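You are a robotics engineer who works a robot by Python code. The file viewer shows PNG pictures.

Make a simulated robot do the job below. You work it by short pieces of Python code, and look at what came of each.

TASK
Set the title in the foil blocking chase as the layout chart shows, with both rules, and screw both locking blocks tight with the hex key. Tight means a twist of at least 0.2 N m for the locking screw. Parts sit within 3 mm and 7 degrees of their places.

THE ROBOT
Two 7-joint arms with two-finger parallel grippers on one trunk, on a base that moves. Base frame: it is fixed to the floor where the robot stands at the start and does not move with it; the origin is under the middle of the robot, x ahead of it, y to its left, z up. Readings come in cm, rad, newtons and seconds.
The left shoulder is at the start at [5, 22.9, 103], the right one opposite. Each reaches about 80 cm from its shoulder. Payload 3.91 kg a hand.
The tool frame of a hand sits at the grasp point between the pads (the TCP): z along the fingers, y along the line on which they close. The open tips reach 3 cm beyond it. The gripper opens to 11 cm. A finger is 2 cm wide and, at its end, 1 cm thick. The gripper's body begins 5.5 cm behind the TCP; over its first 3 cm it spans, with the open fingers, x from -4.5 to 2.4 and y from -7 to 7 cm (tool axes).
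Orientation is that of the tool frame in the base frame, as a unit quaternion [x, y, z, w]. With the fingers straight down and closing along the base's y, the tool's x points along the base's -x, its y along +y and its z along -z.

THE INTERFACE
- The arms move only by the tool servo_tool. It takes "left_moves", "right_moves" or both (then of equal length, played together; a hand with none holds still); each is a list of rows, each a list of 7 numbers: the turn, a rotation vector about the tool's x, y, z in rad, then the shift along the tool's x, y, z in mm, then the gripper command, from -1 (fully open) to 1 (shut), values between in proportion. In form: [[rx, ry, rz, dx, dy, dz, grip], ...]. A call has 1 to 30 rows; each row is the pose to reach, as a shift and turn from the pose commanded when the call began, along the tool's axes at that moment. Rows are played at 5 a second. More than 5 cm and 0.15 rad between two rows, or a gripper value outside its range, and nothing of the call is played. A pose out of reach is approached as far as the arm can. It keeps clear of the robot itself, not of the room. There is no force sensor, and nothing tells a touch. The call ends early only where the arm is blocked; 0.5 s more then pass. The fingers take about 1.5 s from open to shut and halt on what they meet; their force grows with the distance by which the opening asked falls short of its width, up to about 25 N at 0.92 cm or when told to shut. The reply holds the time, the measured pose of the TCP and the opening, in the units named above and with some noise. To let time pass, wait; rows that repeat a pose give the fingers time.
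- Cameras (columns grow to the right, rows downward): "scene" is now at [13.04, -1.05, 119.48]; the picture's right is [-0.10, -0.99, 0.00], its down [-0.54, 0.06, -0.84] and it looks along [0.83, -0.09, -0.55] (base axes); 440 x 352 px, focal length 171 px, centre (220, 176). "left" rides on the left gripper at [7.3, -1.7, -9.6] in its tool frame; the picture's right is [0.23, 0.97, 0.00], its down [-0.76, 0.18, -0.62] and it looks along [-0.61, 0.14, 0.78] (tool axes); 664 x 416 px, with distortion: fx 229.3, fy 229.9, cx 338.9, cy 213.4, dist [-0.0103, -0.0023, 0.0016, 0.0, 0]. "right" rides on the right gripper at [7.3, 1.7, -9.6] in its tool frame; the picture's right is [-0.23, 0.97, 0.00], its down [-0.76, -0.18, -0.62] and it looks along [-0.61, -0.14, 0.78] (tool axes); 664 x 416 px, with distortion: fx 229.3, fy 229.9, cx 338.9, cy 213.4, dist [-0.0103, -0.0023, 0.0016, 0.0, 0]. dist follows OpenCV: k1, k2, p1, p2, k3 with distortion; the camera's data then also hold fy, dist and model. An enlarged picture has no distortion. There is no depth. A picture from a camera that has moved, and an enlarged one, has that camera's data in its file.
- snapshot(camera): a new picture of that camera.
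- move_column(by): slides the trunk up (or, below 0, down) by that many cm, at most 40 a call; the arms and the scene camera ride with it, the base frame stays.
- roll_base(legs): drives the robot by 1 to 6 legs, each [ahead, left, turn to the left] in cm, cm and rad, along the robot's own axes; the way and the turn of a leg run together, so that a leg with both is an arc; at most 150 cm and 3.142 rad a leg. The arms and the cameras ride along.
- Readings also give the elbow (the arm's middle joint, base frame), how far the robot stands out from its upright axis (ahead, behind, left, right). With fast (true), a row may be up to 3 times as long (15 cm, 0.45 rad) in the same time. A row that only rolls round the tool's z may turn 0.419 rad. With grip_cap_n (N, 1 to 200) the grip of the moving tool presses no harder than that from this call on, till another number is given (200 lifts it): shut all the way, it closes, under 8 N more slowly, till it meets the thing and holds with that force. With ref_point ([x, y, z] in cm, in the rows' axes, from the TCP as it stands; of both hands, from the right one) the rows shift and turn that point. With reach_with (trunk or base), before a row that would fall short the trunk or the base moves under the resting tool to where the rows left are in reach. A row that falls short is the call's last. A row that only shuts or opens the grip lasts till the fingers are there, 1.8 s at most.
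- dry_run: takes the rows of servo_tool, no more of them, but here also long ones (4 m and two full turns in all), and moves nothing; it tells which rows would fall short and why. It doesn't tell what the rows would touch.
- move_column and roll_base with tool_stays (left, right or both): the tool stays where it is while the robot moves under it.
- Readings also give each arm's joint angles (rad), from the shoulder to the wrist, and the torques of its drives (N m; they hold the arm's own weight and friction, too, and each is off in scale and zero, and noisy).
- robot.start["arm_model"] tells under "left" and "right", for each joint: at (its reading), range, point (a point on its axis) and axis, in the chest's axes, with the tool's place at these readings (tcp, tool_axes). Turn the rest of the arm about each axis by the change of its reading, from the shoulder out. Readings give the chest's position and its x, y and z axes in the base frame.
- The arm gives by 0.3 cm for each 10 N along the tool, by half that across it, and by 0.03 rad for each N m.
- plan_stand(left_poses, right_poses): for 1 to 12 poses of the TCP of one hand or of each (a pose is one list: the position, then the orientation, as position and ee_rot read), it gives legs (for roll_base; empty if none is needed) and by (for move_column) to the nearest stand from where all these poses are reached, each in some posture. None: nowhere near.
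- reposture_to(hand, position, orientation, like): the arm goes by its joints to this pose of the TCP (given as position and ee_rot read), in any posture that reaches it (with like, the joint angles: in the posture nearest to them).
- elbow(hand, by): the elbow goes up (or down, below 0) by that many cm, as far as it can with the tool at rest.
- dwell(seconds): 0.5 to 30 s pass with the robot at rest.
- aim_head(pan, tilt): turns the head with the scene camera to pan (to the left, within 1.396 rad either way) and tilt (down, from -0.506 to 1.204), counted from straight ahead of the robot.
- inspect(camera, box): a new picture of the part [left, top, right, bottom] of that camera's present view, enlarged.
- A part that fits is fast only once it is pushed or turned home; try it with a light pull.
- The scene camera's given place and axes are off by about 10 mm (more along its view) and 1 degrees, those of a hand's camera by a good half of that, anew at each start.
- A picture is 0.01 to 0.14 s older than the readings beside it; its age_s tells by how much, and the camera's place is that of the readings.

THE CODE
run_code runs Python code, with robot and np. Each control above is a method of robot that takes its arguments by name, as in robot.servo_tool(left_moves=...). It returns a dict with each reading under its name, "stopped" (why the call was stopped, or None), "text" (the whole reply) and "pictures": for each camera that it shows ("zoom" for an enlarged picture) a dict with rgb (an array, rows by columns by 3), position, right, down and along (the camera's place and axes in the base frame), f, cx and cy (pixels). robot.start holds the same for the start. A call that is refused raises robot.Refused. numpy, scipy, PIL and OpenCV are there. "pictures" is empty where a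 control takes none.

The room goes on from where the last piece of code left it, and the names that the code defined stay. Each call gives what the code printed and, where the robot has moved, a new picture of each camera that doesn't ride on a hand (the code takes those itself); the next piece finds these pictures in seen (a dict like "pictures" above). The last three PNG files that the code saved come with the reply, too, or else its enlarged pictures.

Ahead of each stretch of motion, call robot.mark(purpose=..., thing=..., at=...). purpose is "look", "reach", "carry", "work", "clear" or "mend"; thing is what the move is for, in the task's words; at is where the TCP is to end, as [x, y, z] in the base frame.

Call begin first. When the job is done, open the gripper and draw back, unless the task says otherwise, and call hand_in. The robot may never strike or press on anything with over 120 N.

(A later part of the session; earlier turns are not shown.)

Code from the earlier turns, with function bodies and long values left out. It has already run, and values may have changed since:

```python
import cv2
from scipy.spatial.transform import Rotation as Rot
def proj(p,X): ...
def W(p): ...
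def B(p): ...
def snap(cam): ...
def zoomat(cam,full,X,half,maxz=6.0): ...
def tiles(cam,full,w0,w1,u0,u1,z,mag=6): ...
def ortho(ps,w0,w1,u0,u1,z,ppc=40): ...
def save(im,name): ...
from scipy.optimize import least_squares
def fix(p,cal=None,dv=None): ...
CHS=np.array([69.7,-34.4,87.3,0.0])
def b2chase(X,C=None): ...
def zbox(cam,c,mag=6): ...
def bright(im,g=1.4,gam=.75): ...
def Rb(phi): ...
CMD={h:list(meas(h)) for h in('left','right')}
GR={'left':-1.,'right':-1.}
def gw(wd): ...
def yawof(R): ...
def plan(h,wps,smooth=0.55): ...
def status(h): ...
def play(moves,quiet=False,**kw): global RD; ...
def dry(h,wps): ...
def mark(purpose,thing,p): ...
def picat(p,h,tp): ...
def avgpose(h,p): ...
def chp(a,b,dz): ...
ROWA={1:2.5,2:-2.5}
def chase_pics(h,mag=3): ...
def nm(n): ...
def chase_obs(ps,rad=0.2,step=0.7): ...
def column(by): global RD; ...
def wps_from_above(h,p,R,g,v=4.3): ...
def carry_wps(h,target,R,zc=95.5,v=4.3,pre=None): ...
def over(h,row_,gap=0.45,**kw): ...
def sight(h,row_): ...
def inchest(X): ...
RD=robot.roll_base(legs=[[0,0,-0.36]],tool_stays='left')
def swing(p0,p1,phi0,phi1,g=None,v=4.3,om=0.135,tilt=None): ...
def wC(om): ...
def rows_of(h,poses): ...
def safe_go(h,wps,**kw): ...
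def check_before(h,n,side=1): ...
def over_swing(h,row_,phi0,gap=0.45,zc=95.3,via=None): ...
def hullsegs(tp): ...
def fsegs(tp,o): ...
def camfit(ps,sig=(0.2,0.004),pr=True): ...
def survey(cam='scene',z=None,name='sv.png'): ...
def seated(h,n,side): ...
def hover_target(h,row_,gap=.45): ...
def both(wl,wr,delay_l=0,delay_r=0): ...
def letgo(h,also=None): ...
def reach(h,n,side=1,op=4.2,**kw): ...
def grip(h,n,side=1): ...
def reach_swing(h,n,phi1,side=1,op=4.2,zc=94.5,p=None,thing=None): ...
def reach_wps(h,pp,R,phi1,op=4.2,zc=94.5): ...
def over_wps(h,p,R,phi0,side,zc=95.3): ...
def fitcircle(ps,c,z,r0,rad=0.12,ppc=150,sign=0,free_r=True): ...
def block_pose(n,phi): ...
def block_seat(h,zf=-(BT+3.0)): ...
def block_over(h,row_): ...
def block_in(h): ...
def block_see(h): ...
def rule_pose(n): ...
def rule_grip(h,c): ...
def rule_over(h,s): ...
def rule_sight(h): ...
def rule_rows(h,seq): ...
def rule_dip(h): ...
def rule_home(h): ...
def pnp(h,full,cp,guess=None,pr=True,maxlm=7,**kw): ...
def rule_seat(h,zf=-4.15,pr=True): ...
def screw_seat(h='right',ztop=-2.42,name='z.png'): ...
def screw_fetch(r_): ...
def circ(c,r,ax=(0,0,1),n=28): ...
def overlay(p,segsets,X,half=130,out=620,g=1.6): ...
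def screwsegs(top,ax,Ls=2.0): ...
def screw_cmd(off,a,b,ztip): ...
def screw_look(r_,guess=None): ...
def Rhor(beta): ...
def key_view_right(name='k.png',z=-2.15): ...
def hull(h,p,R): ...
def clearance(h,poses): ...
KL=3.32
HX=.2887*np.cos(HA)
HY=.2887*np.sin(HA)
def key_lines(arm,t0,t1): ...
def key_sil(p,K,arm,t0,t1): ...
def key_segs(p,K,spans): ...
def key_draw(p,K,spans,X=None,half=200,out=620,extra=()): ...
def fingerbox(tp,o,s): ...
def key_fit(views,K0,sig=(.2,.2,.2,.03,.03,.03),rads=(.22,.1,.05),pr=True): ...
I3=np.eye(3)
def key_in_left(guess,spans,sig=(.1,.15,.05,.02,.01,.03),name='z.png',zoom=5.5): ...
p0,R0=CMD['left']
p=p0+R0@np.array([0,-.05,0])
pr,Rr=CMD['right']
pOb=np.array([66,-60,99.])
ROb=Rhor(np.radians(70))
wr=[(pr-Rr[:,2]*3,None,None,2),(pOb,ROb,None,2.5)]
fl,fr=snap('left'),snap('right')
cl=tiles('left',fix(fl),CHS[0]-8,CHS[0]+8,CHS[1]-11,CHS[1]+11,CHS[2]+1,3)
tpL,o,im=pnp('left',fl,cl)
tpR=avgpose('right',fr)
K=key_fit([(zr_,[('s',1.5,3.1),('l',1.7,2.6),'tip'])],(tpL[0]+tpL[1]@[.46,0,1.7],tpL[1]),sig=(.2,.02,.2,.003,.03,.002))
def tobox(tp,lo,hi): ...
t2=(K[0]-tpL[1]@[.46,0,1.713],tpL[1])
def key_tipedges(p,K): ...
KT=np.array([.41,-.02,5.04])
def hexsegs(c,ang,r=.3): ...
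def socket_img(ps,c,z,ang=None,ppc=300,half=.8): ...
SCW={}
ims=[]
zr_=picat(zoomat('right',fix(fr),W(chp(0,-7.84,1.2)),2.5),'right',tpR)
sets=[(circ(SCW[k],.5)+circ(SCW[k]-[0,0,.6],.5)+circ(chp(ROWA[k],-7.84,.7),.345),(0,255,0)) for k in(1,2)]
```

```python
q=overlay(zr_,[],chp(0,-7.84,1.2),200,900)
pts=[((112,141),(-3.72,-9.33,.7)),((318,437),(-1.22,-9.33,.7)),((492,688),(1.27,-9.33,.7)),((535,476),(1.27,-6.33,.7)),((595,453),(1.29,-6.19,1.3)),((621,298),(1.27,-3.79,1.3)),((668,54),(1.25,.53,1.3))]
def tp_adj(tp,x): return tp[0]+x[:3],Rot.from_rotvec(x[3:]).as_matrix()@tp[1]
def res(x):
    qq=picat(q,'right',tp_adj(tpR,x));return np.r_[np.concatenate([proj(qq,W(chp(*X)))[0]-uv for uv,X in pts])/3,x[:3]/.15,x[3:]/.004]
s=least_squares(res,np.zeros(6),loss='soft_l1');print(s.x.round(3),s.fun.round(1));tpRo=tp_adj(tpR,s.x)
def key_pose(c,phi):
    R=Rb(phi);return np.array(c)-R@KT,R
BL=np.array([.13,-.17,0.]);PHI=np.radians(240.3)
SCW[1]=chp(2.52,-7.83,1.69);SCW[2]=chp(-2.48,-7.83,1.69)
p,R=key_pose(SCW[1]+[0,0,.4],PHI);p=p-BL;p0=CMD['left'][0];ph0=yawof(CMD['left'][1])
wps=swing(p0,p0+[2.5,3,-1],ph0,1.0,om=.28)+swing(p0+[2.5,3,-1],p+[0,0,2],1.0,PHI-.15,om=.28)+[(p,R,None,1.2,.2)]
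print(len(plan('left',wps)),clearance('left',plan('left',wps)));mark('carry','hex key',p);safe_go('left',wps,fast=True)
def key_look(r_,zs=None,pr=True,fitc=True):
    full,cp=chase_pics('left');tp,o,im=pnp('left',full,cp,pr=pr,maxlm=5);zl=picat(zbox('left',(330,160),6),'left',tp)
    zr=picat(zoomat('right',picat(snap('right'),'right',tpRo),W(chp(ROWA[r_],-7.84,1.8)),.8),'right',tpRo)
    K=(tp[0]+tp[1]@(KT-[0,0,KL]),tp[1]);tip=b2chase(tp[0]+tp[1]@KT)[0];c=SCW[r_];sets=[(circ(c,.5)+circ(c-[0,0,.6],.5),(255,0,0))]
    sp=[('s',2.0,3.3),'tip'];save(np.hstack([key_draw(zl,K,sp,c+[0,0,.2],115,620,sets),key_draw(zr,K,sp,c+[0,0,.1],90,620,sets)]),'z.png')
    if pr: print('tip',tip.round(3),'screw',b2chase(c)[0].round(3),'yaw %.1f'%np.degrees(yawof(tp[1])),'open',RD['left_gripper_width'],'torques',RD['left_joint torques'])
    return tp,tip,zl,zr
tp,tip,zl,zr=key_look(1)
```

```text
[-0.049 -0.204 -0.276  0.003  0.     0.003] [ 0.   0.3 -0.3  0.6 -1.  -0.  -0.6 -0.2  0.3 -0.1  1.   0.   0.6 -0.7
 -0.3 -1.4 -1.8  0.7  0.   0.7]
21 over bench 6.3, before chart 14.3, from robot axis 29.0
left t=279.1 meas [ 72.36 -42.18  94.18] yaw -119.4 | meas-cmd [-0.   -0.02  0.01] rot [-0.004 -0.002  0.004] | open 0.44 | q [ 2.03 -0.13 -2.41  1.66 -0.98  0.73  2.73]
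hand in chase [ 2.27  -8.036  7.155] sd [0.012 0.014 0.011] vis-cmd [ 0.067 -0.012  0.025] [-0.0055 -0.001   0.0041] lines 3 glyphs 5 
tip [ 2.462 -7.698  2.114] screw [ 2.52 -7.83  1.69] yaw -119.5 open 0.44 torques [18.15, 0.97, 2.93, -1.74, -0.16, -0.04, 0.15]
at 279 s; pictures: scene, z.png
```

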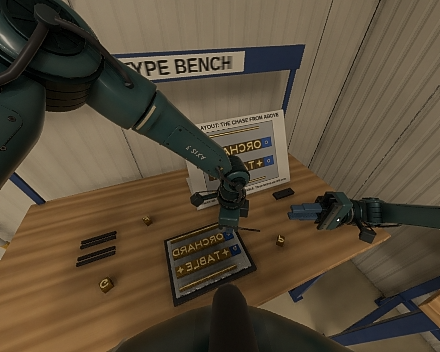

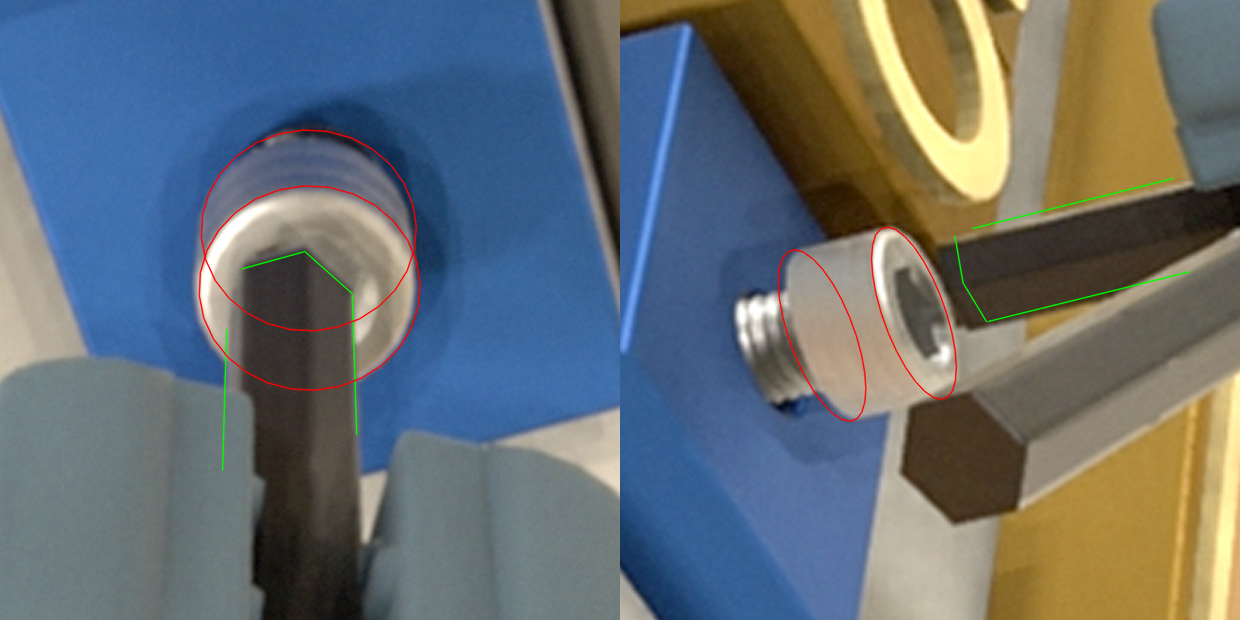

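```python
KT=np.array([.35,-.01,5.16]);KTC=np.array([.40,-.02,5.04])
tip=b2chase(tp[0]+tp[1]@KT)[0];d=SCW[1]-chp(*tip);d[:2]*=.9
p0,R0=CMD['left'];mark('work','locking screw',p0+d)
play({'left':[(p0+[d[0],d[1],-.08],R0,1.),(p0+[d[0],d[1],d[2]+.07],R0,1.)]})
tp,tip,zl,zr=key_look(1)
```

```text
left t=279.7 meas [ 72.54 -42.21  94.08] yaw -119.4 | meas-cmd [0.11 0.02 0.15] rot [-0.004 -0.002  0.004] | open 0.44 | q [ 2.03 -0.13 -2.42  1.65 -0.98  0.73  2.72]
hand in chase [ 2.398 -8.109  6.93 ] sd [0.012 0.014 0.011] vis-cmd [ 0.124 -0.018  0.034] [-0.0059 -0.0013  0.0028] lines 3 glyphs 5 
tip [ 2.571 -7.831  1.769] screw [ 2.52 -7.83  1.69] yaw -119.5 open 0.44 torques [18.04, 0.97, 2.88, -1.83, -0.15, -0.05, 0.15]
at 280 s; pictures: scene, z.png
```

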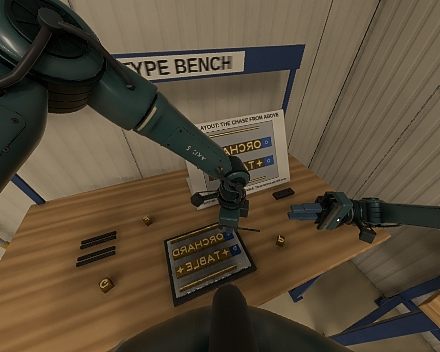

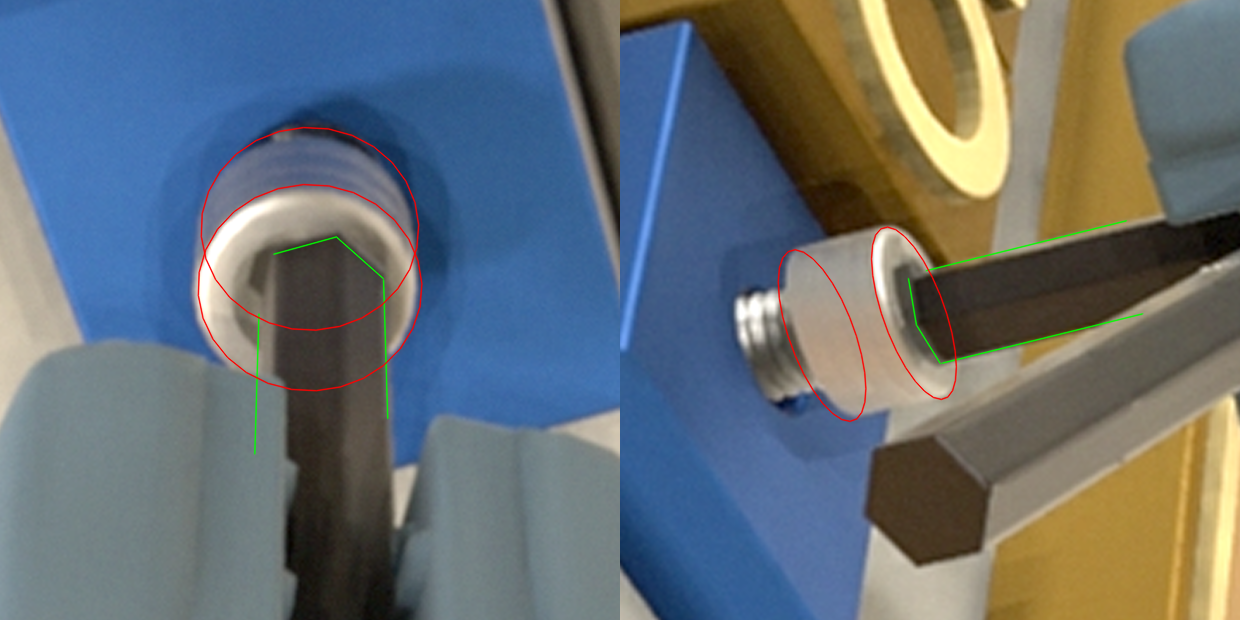

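```python
tp,tip,zl,zr=key_look(1)
print(status('left'))
print(RD['text'])
```

```text
hand in chase [ 2.399 -8.109  6.93 ] sd [0.012 0.014 0.011] vis-cmd [ 0.125 -0.018  0.034] [-0.0059 -0.0012  0.0028] lines 3 glyphs 5 
tip [ 2.571 -7.831  1.768] screw [ 2.52 -7.83  1.69] yaw -119.5 open 0.44 torques [18.04, 0.97, 2.88, -1.83, -0.15, -0.05, 0.15]
left t=279.7 meas [ 72.54 -42.21  94.08] yaw -119.4 | meas-cmd [0.11 0.02 0.15] rot [-0.004 -0.002  0.004] | open 0.44 | q [ 2.03 -0.13 -2.42  1.65 -0.98  0.73  2.72]
clock: 279.7
left_position: [77.01, -33.38, 94.08]
left_ee_rot: [0.832, 0.554, 0.0, 0.002]
left_gripper_width: 0.44
left_joint angles: [2.026, -0.129, -2.416, 1.653, -0.976, 0.731, 2.723]
left_joint torques: [18.04, 0.97, 2.88, -1.83, -0.15, -0.05, 0.15]
left_elbow: [74.7, -12.48, 134.48]
right_position: [72.67, -51.91, 99.02]
right_ee_rot: [0.08, 0.702, 0.702, 0.081]
right_gripper_width: 1.95
right_joint angles: [1.443, 1.084, -2.194, 1.56, -2.855, -1.201, -0.803]
right_joint torques: [14.1, 2.02, 4.1, 1.3, 0.59, -0.65, 0.06]
right_elbow: [46.13, -74.56, 119.23]
left joints allow a turn about the tool's z of: [5.76, -0.349]
trunk travel left (down, up): [-44.4, 5.9]
robot x, y, heading: [38.43, -21.6, -0.242]
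stands out: [46.2, 29.5, 29.5, 56.2]
chest position: [38.47, -21.53, 122.51]
chest axes: [[0.9701, -0.2429, -0.0001], [0.2429, 0.9701, 0.0], [0.0001, 0.0, 1.0]]
head pan, tilt: [0.0, 0.719]
at 280 s; pictures: z.png
```

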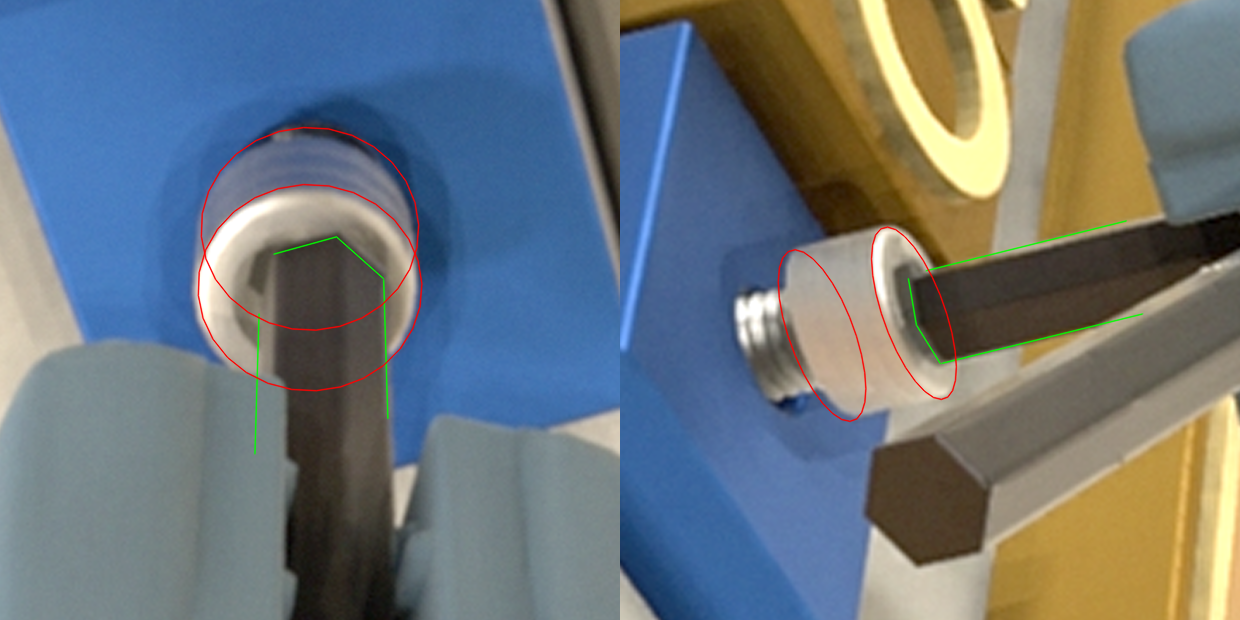

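```python
p0,R0=CMD['left']
p1=p0+[-0.055,0,0]; p2=p1+[0,0,-0.33]
mark('work','hex key into the locking screw of the far block',p2)
play({'left':[(p1,R0,1),(p1+[0,0,-.05],R0,1),(p1+[0,0,-.15],R0,1),(p1+[0,0,-.25],R0,1),(p2,R0,1)]})
tp,tip,zl,zr=key_look(1)
```

```text
left t=281.1 meas [ 72.42 -42.38  93.76] yaw -119.6 | meas-cmd [ 0.05 -0.15  0.16] rot [-0.003  0.001  0.002] | open 0.44 | q [ 2.02 -0.13 -2.42  1.65 -0.98  0.73  2.72]
hand in chase [ 2.341 -8.14   6.546] sd [0.012 0.014 0.011] vis-cmd [ 0.123 -0.049 -0.02 ] [-0.0069  0.0024  0.0026] lines 3 glyphs 5 
tip [ 2.495 -7.867  1.384] screw [ 2.52 -7.83  1.69] yaw -119.6 open 0.44 torques [18.36, 2.01, 2.06, -2.04, -0.46, 0.16, 0.12]
at 281 s; pictures: scene, z.png
```

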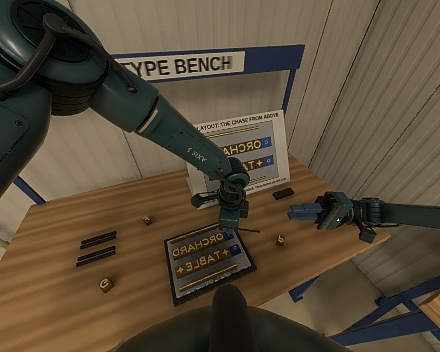

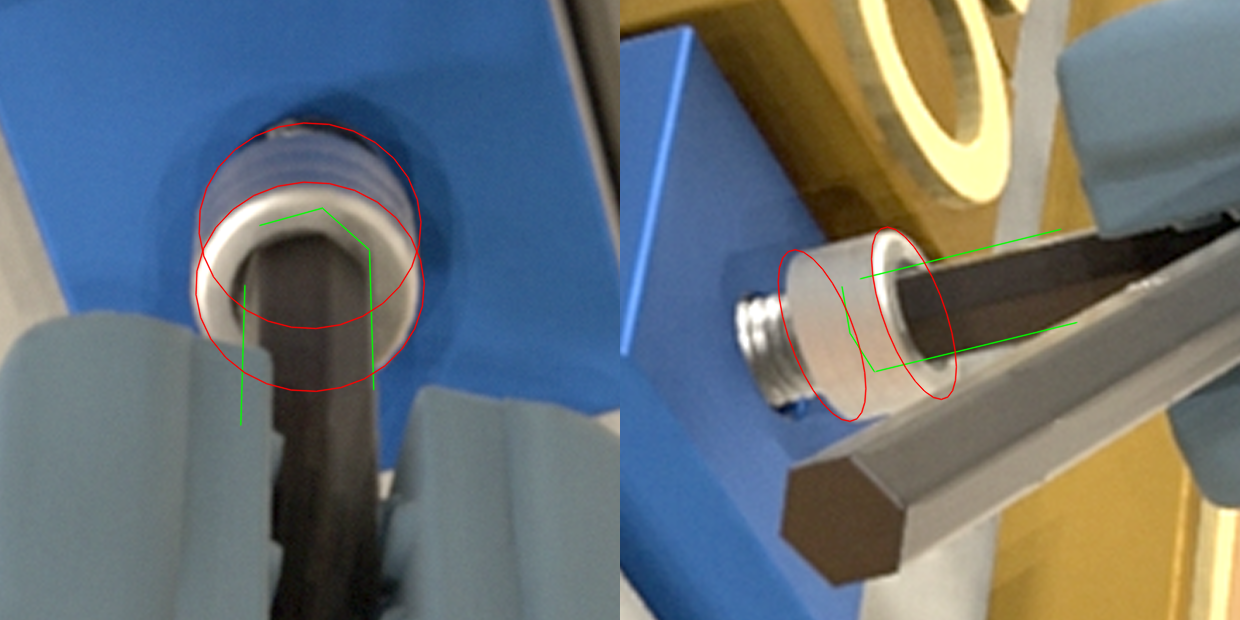

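```python
AX={1:None,2:None}
p0,R0=CMD['left'];ax=p0+R0@KTC;print(ax)
AX[1]=np.array([72.57,-41.876])
PHI=240.3; ZC=p0[2]
def kp(r_,phi,z):
    R=Rb(np.radians(phi));p=np.array([AX[r_][0],AX[r_][1],0])-R@KTC;p[2]=z;return p,R
def ease(n,ramp=2.):
    v=np.minimum(1,np.minimum((np.arange(n)+.7)/ramp,(n-np.arange(n)-.3)/ramp));s=np.cumsum(v);return s/s[-1]
def turn_rows(r_,phi0,phi1,z0,z1,om=.25):
    a=abs(np.radians(phi1-phi0));n=1
    while (np.diff(np.r_[0,ease(n)]).max()*a>om): n+=1
    return [kp(r_,phi0+(phi1-phi0)*s,z0+(z1-z0)*s)+(1,) for s in ease(n)]
rows=turn_rows(1,PHI,PHI-120,ZC,ZC-0.07)
print(len(rows),np.degrees(yawof(R0)))
mark('work','turn the locking screw of the far block with the hex key',rows[-1][0])
play({'left':rows},fast=True);PHI-=120;ZC-=0.07
tp,tip,zl,zr=key_look(1)
```

```text
[ 72.55737604 -41.8723203   88.56354245]
10 -119.69999999999999
left t=283.7 meas [ 72.46 -41.59  93.62] yaw 120.2 | meas-cmd [ 0.11 -0.05  0.09] rot [ 0.002  0.003 -0.002] | open 0.44 | q [ 1.82  0.06 -2.17  1.67 -1.33  0.99  0.78]
hand in chase [ 2.322 -7.472  6.498] sd [0.018 0.028 0.023] vis-cmd [ 0.124 -0.071  0.002] [ 0.0014  0.0041 -0.0022] lines 3 glyphs 2 
tip [ 2.483 -7.764  1.337] screw [ 2.52 -7.83  1.69] yaw 120.2 open 0.44 torques [19.66, 0.43, 5.2, -2.0, -0.6, -0.32, 0.08]
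at 284 s; pictures: scene, z.png
```

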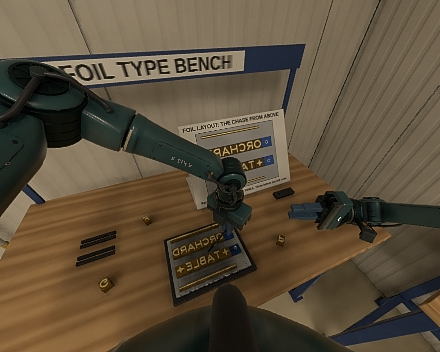

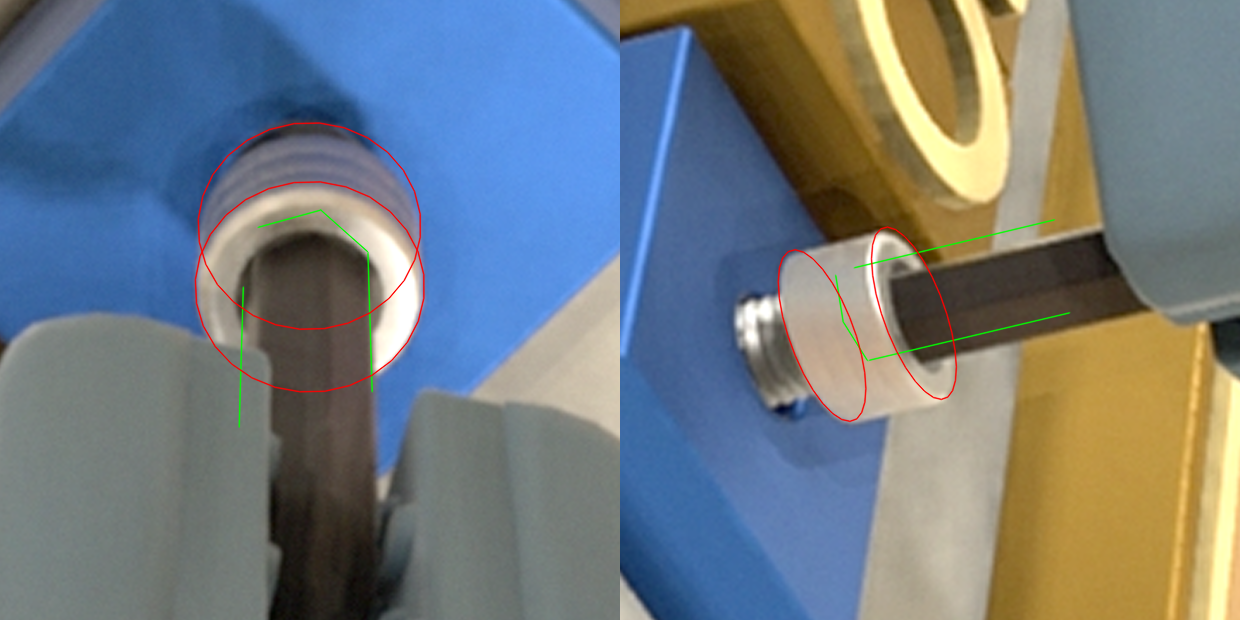

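```python
def dryrows(h,po):
    po=po[::-1][::int(np.ceil(len(po)/30))][::-1]
    return robot.dry_run(**{h+'_moves':rows_of(h,po)})['text']
for d in (180,240):
    rows=turn_rows(1,PHI,PHI-d,ZC,ZC-d/3600)
    print(d,len(rows),dryrows('left',rows)); print(clearance('left',rows))
print(RD["left joints allow a turn about the tool's z of"])
```

```text
180 15 every row is in reach
over bench 5.6, before chart 13.6, from robot axis 30.2
240 19 left hand would fall short: row 17, 18, 19 (row 17: joint 7 at its end (1 is at the shoulder); short by 0.2 cm and 0.07 rad; another posture of the arm reaches the last pose; with reach_with the robot looks for a place from which the rows are in reach)
over bench 5.6, before chart 13.5, from robot axis 30.2
[3.665, -2.443]
at 284 s; pictures: scene
```

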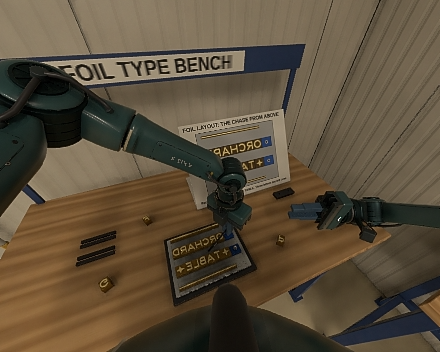

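```python
rows=turn_rows(1,PHI,PHI-180,ZC,ZC-0.05)
mark('work','turn the locking screw of the far block with the hex key',rows[-1][0])
play({'left':rows},fast=True);PHI-=180;ZC-=0.05
SCW[1]=chp(2.52,-7.83,1.69-0.083)
tp,tip,zl,zr=key_look(1)
```

```text
left t=286.9 meas [ 72.91 -42.26  93.73] yaw -59.2 | meas-cmd [ 0.12 -0.05  0.25] rot [0.001 0.002 0.008] | open 0.44 | q [ 1.69  0.12 -2.02  1.64 -1.47  1.13 -2.35]
hand in chase [ 2.714 -8.171  6.477] sd [0.013 0.013 0.009] vis-cmd [ 0.083 -0.096  0.031] [0.0006 0.0028 0.0059] lines 3 glyphs 5 
tip [ 2.515 -7.87   1.318] screw [ 2.52  -7.83   1.607] yaw -59.4 open 0.44 torques [20.46, -0.78, 5.89, -0.52, -0.33, -0.54, 0.07]
at 287 s; pictures: scene, z.png
```

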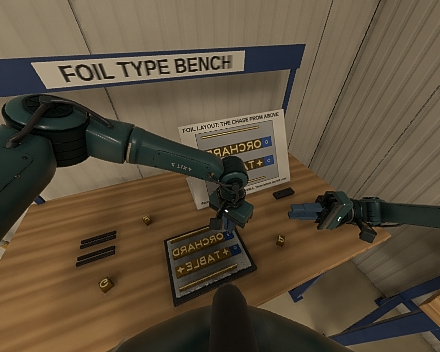

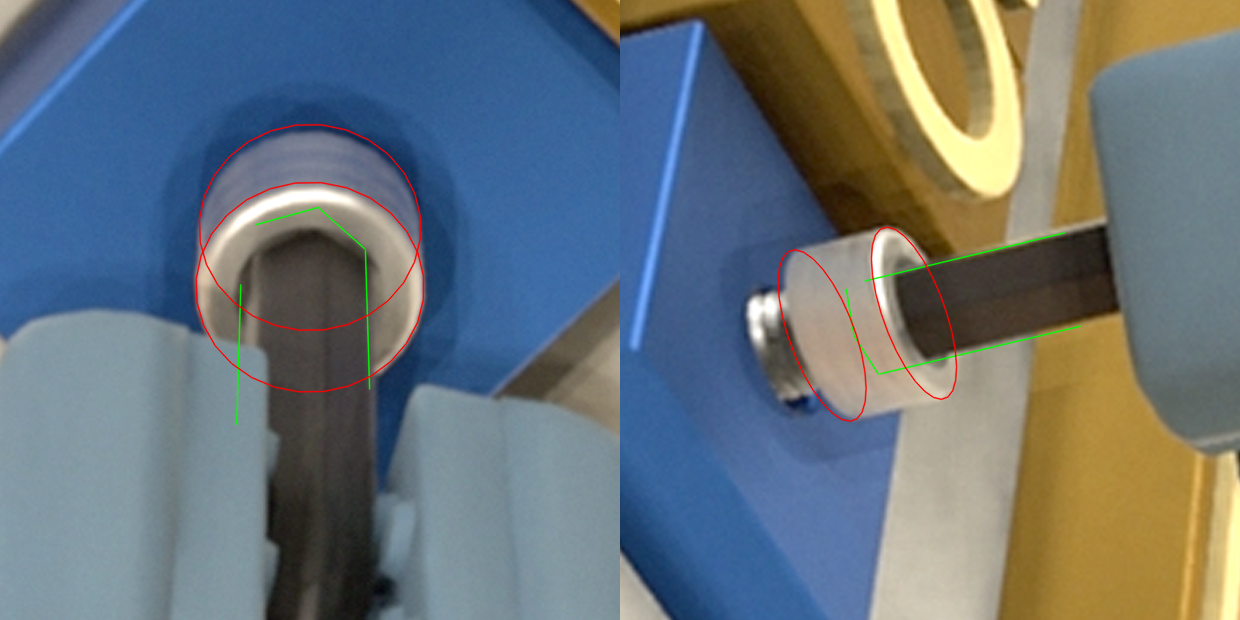

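```python
def unwind(r_,phi1,zend,lift=0.75,om=.36):
    global PHI,ZC
    top=ZC+lift
    rows=[kp(r_,PHI+1.5,ZC+.2)+(1,),kp(r_,PHI+1.5,ZC+.55)+(1,),kp(r_,PHI+1.5,top)+(1,)]
    t=turn_rows(r_,PHI+1.5,phi1,top,top,om)
    t[-2]=(t[-2][0]+[0,0,(zend-top)*.2],)+t[-2][1:];t[-1]=(t[-1][0]+[0,0,(zend-top)*.6],)+t[-1][1:]
    rows+=t+[kp(r_,phi1,zend)+(1,)]
    mark('work','set the hex key anew in the locking screw',rows[-1][0])
    play({'left':rows},fast=True);PHI=phi1;ZC=zend
# command z at which the tip is level with a head top at chase height h: 93.9335 <-> 1.77
zc_for=lambda h:93.9335+(h-1.76)
unwind(1,242.3,zc_for(1.607+.12))
tp,tip,zl,zr=key_look(1)
```

```text
left t=291.5 meas [ 72.45 -42.17  93.97] yaw -117.5 | meas-cmd [0.05 0.07 0.07] rot [ 0.003 -0.001  0.003] | open 0.44 | q [ 1.97 -0.08 -2.35  1.65 -1.09  0.8   2.81]
hand in chase [ 2.376 -8.183  6.888] sd [0.012 0.014 0.011] vis-cmd [ 0.132 -0.083  0.025] [-0.003  -0.0006  0.0006] lines 3 glyphs 5 
tip [ 2.535 -7.886  1.727] screw [ 2.52  -7.83   1.607] yaw -117.7 open 0.44 torques [18.05, 1.3, 3.63, -1.35, -0.15, -0.04, 0.11]
at 292 s; pictures: scene, z.png
```

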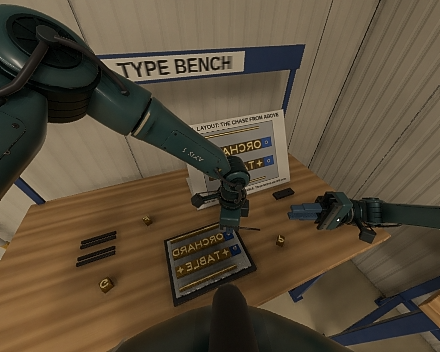

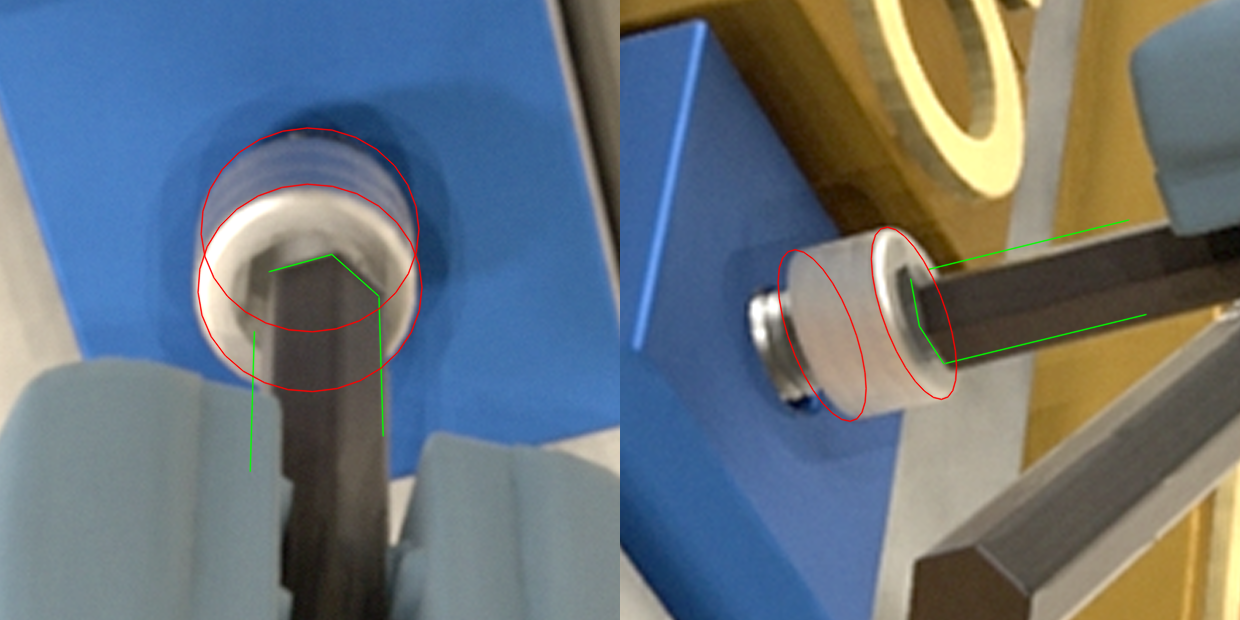

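```python
g,im=key_in_left((KT-[0,0,KL],np.eye(3)),[('s',2.2,3.3),'tip'],sig=(.05,.1,.03,.01,.01,.03))
save(im,'z.png')
```

```text
key fit [ 0.012  0.018  0.002 -0.     0.001 -0.   ] n 11 median 0.004
corner in left hand [0.362 0.008 1.842] tip [0.367 0.009 5.162] turn [-0.     0.001 -0.   ]
at 292 s; pictures: z.png
```

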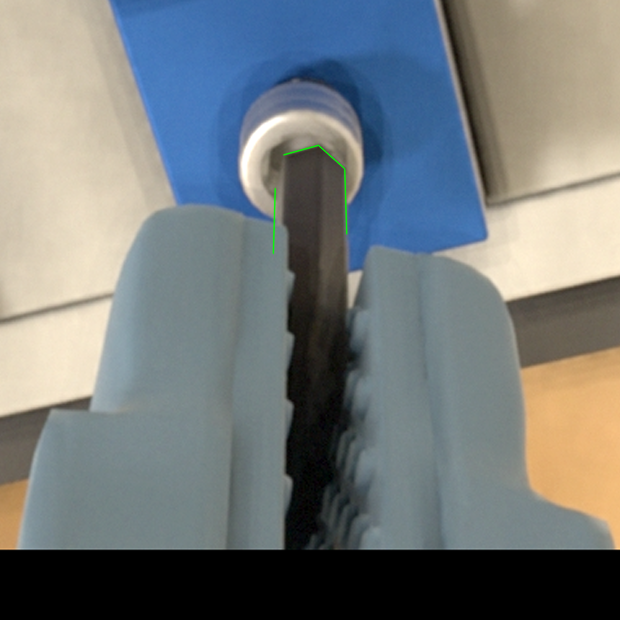

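```python
KT=np.array([.36,.005,5.16]);KTC=np.array([.41,-.005,5.04])
HT={1:1.607,2:1.69}; SAB={1:(2.52,-7.83),2:(-2.48,-7.83)}
def set_ht(r_,h): HT[r_]=h;SCW[r_]=chp(*SAB[r_],h)
def insert(r_,tip,depth=.33,gain=1.):
    global ZC
    d=(chp(*SAB[r_],0)-chp(tip[0],tip[1],0))*gain;d[2]=0
    p0,R0=CMD['left'];p1=p0+d;dz=tip[2]-(HT[r_]-depth)
    mark('work','hex key into the locking screw',p1-[0,0,dz])
    play({'left':[(p1-[0,0,dz*s],R0,1) for s in (0.05,.3,.65,1.)]});ZC=CMD['left'][0][2]
    tp,tip,zl,zr=key_look(r_);print('depth in socket %.2f'%(HT[r_]-tip[2]));return tip
def stroke(r_,phi1,om=.28,extra=0.):
    global PHI,ZC
    dz=(PHI-phi1)/3600;rows=turn_rows(r_,PHI,phi1,ZC,ZC-dz-extra,om)
    d0=CMD['left'][0]-kp(r_,PHI,ZC)[0]
    rows=[(p+d0*max(0,1-(i+1)/5),R,g) for i,(p,R,g) in enumerate(rows)]
    mark('work','turn the locking screw of the %s block with the hex key'%('far' if r_==1 else 'near'),rows[-1][0])
    play({'left':rows},fast=True);set_ht(r_,HT[r_]-dz);PHI=phi1;ZC=CMD['left'][0][2]
tip=b2chase(tp[0]+tp[1]@KT)[0];print(tip)
tip=insert(1,tip)
if HT[1]-tip[2]>.24:
    stroke(1,-59.7);tp,tip,zl,zr=key_look(1)
```

```text
[ 2.55304205 -7.88389938  1.72743934]
left t=292.5 meas [ 72.43 -42.32  93.78] yaw -117.5 | meas-cmd [ 0.06 -0.14  0.33] rot [ 0.003 -0.001  0.003] | open 0.44 | q [ 1.96 -0.08 -2.35  1.64 -1.09  0.8   2.81]
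hand in chase [ 2.319 -8.164  6.705] sd [0.012 0.014 0.011] vis-cmd [ 0.109 -0.117  0.292] [-0.0013  0.0012 -0.0008] lines 3 glyphs 5 
tip [ 2.488 -7.856  1.545] screw [ 2.52  -7.83   1.607] yaw -117.7 open 0.44 torques [15.91, 0.21, 2.1, -1.18, -0.32, -0.5, 0.16]
depth in socket 0.06
at 293 s; pictures: scene, z.png
```

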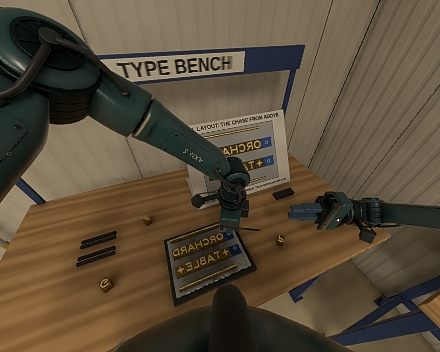

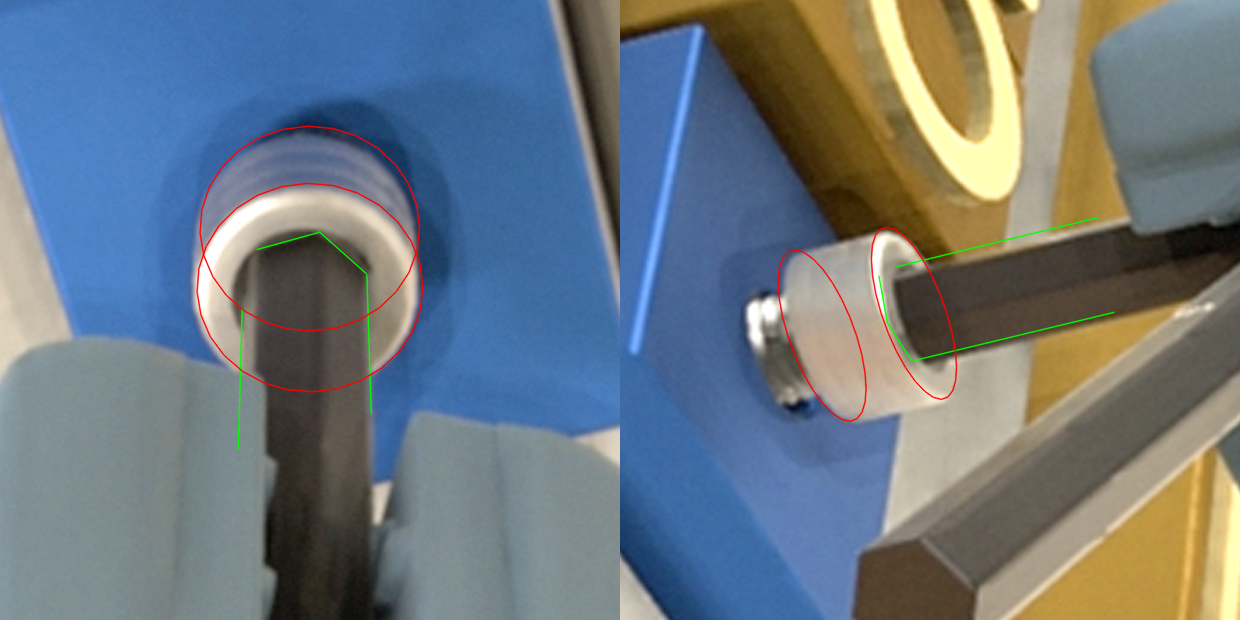

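```python
c=SCW[1]
ims=[socket_img(zl,c,c[2]-dz,np.radians(a),ppc=500,half=.6) for dz,a in((.05,2.3),(.05,None or 0))]
save(np.hstack(ims),'z.png')
```

```text
at 293 s; pictures: z.png
```

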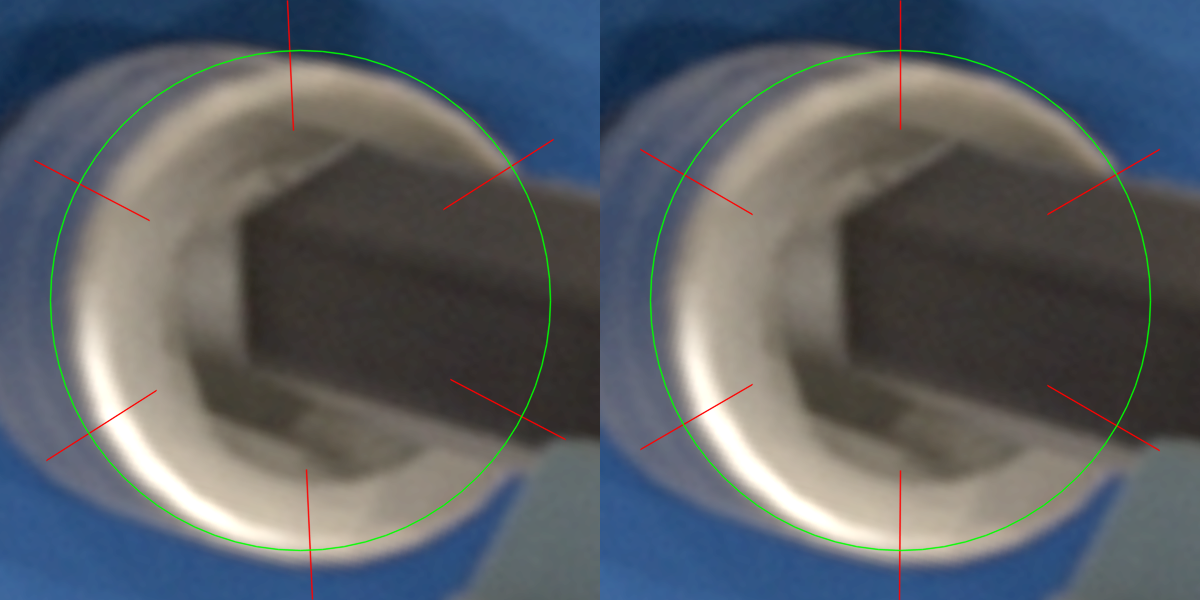

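```python
def rock(r_,angs):
    global PHI
    d0=CMD['left'][0]-kp(r_,PHI,ZC)[0]
    rows=[(kp(r_,PHI+a,ZC)[0]+d0*max(0,1-(i+1)/3),kp(r_,PHI+a,ZC)[1],1) for i,a in enumerate(angs)]
    mark('work','hex key into the locking screw',rows[-1][0])
    play({'left':rows});PHI+=angs[-1]
    tp,tip,zl,zr=key_look(r_);print('depth in socket %.2f'%(HT[r_]-tip[2]));return tip
tip=rock(1,[2,3,1,-1.5,-4,-6])
if HT[1]-tip[2]>.24:
    stroke(1,-59.7);tp,tip,zl,zr=key_look(1)
```

```text
left t=294.0 meas [ 72.41 -42.3   93.67] yaw -123.3 | meas-cmd [ 0.07 -0.08  0.22] rot [-0.001 -0.003  0.008] | open 0.44 | q [ 1.96 -0.07 -2.34  1.65 -1.11  0.81  2.72]
hand in chase [ 2.292 -8.145  6.463] sd [0.012 0.014 0.011] vis-cmd [ 0.103 -0.065  0.051] [-0.0025  0.001   0.0085] lines 3 glyphs 5 
tip [ 2.491 -7.861  1.303] screw [ 2.52  -7.83   1.607] yaw -123.2 open 0.44 torques [17.32, 1.09, 3.35, -1.69, -0.39, 0.12, 0.07]
depth in socket 0.30
left t=298.6 meas [ 72.95 -42.32  93.51] yaw -59.7 | meas-cmd [ 0.17 -0.1   0.14] rot [ 0.005  0.004 -0.001] | open 0.44 | q [ 1.69  0.12 -2.02  1.63 -1.47  1.14 -2.36]
hand in chase [ 2.724 -8.186  6.392] sd [0.013 0.014 0.009] vis-cmd [ 0.101 -0.095  0.061] [0.003  0.0054 0.0014] lines 3 glyphs 5 
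tip [ 2.521 -7.856  1.234] screw [ 2.52  -7.83   1.525] yaw -59.6 open 0.44 torques [19.66, -0.44, 6.13, -1.14, -0.55, -0.5, 0.09]
at 299 s; pictures: scene, z.png
```

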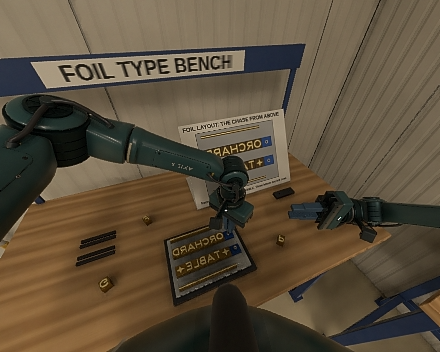

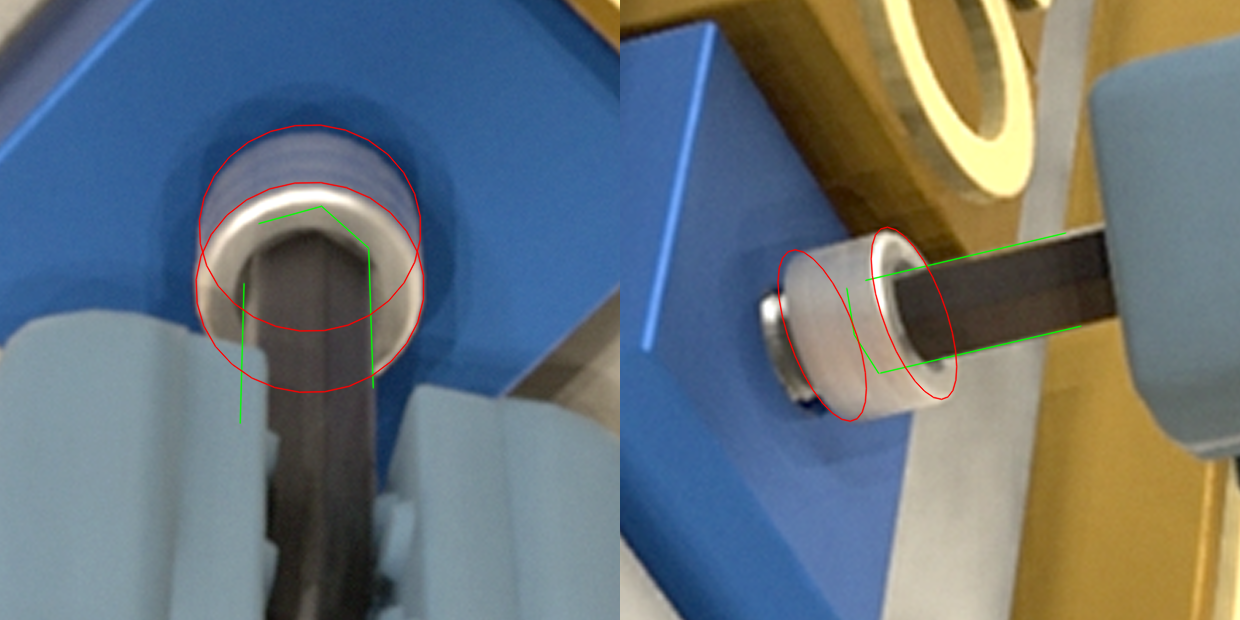

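```python
def reset(r_,phi_in,lift=0.72,om=.36,depth=.33,corr=(-.03,.04)):
    """lift, unwind to a little past phi_in, come down while starting clockwise"""
    global PHI,ZC
    top=ZC+lift;c=np.r_[corr,0];zin=zc_for(HT[r_]-depth)-.02;zh=zc_for(HT[r_]+.1)
    rows=[kp(r_,PHI,ZC+.2)+(1,),kp(r_,PHI,ZC+.55)+(1,),kp(r_,PHI,top)+(1,)]
    t=turn_rows(r_,PHI,phi_in+5,top,top,om);t=[(p+c*(i+1)/len(t),R,g) for i,(p,R,g) in enumerate(t)]
    t[-2]=(t[-2][0]+[0,0,(zh-top)*.2],)+t[-2][1:];t[-1]=(t[-1][0]+[0,0,(zh-top)*.6],)+t[-1][1:]
    rows+=t
    for a,z,k in((5,zh,1),(4.5,zh-.17,1),(3,zin+.1,1),(1,zin,.7),(-1,zin,.4),(-3.5,zin,.2),(-7,zin,0)):
        p,R=kp(r_,phi_in+a,z);rows.append((p+c*k,R,1))
    mark('work','set the hex key anew in the locking screw',rows[-1][0])
    play({'left':rows},fast=True);PHI=phi_in-7;ZC=zin
    tp,tip,zl,zr=key_look(r_);print('depth in socket %.2f'%(HT[r_]-tip[2]));return tip
tip=reset(1,240.3)
if HT[1]-tip[2]>.24:
    stroke(1,-59.7);tp,tip,zl,zr=key_look(1)
```

```text
left t=304.4 meas [ 72.41 -42.3   93.61] yaw -126.5 | meas-cmd [ 0.08 -0.09  0.26] rot [0.002 0.001 0.003] | open 0.44 | q [ 1.96 -0.08 -2.35  1.65 -1.09  0.8   2.66]
hand in chase [ 2.269 -8.136  6.459] sd [0.011 0.014 0.011] vis-cmd [ 0.098 -0.068  0.148] [-0.0023  0.0019  0.0041] lines 3 glyphs 5 
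tip [ 2.48  -7.863  1.297] screw [ 2.52  -7.83   1.525] yaw -126.5 open 0.44 torques [17.6, 1.04, 3.74, -2.0, -0.31, -0.31, 0.08]
depth in socket 0.23
at 304 s; pictures: scene, z.png
```

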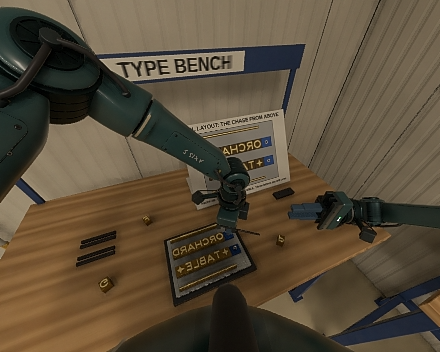

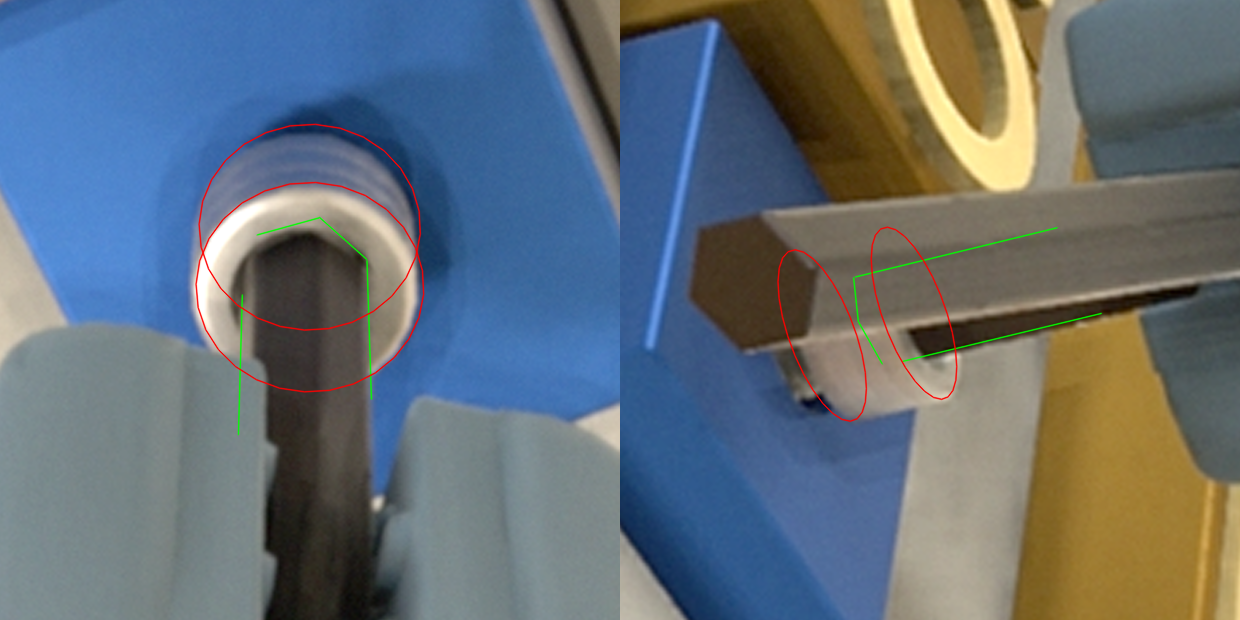

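```python
stroke(1,-59.7);tp,tip,zl,zr=key_look(1)
c=SCW[1];bt=chp(*SAB[1],.70)
save(overlay(zr,[(circ(c,.5)+circ(c-[0,0,.6],.5),(255,0,0)),(circ(bt,.5)+circ(bt,.33),(0,255,0))],c-[0,0,.5],70,900,2.0)['rgb'],'z2.png')
```

```text
left t=308.7 meas [ 72.94 -42.27  93.46] yaw -59.8 | meas-cmd [ 0.16 -0.04  0.19] rot [ 0.002  0.003 -0.002] | open 0.44 | q [ 1.69  0.12 -2.02  1.63 -1.46  1.13 -2.36]
hand in chase [ 2.725 -8.187  6.374] sd [0.013 0.014 0.009] vis-cmd [ 0.102 -0.095  0.145] [0.0021 0.0059 0.0024] lines 3 glyphs 5 
tip [ 2.519 -7.861  1.216] screw [ 2.52  -7.83   1.443] yaw -59.6 open 0.44 torques [17.07, -0.74, 4.91, -1.09, -0.44, -0.67, 0.1]
at 309 s; pictures: scene, z.png, z2.png
```

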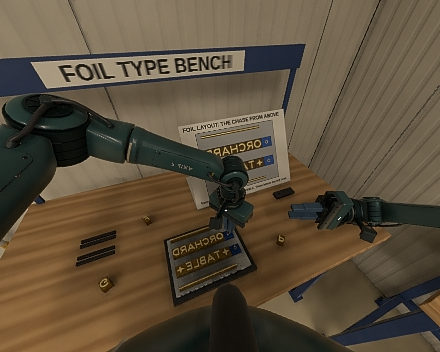

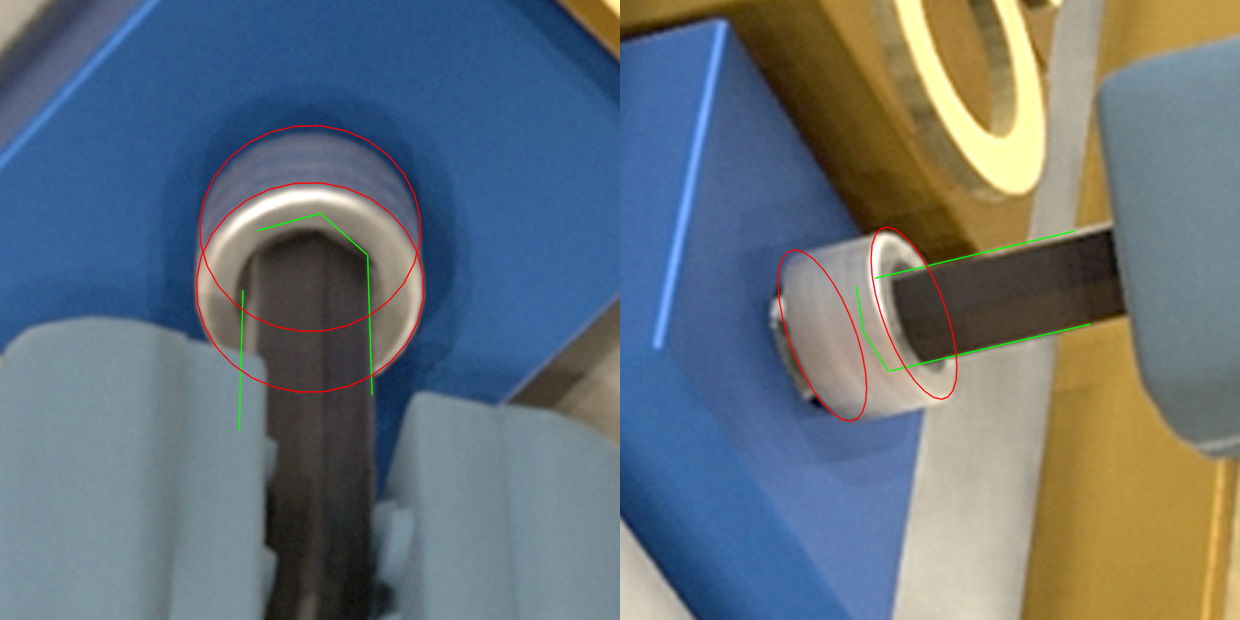

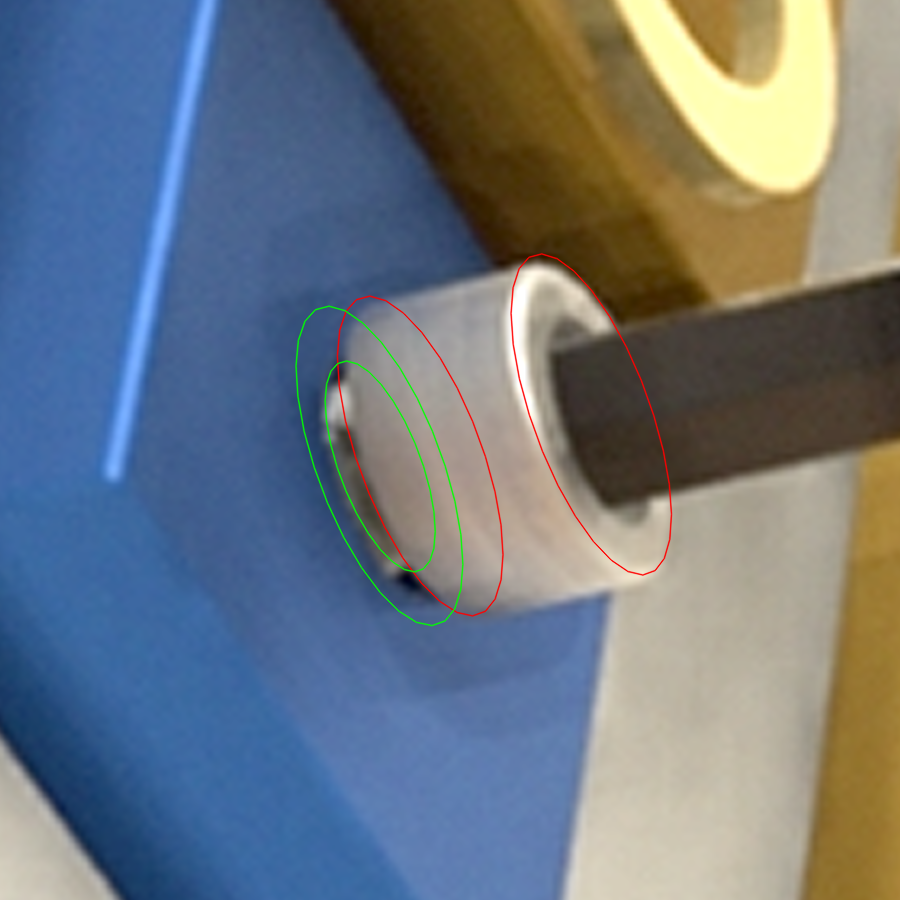

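```python
zr2=picat(zoomat('right',picat(snap('right'),'right',tpRo),W(chp(2.5,-7.84,4.)),5.5),'right',tpRo)
K=(tp[0]+tp[1]@(KT-[0,0,KL]),tp[1])
save(key_draw(zr2,K,[('s',1.,3.3),('l',1.,8.),'tip'],chp(2.5,-7.84,4.),330,1000),'z.png')
```

```text
at 309 s; pictures: z.png
```

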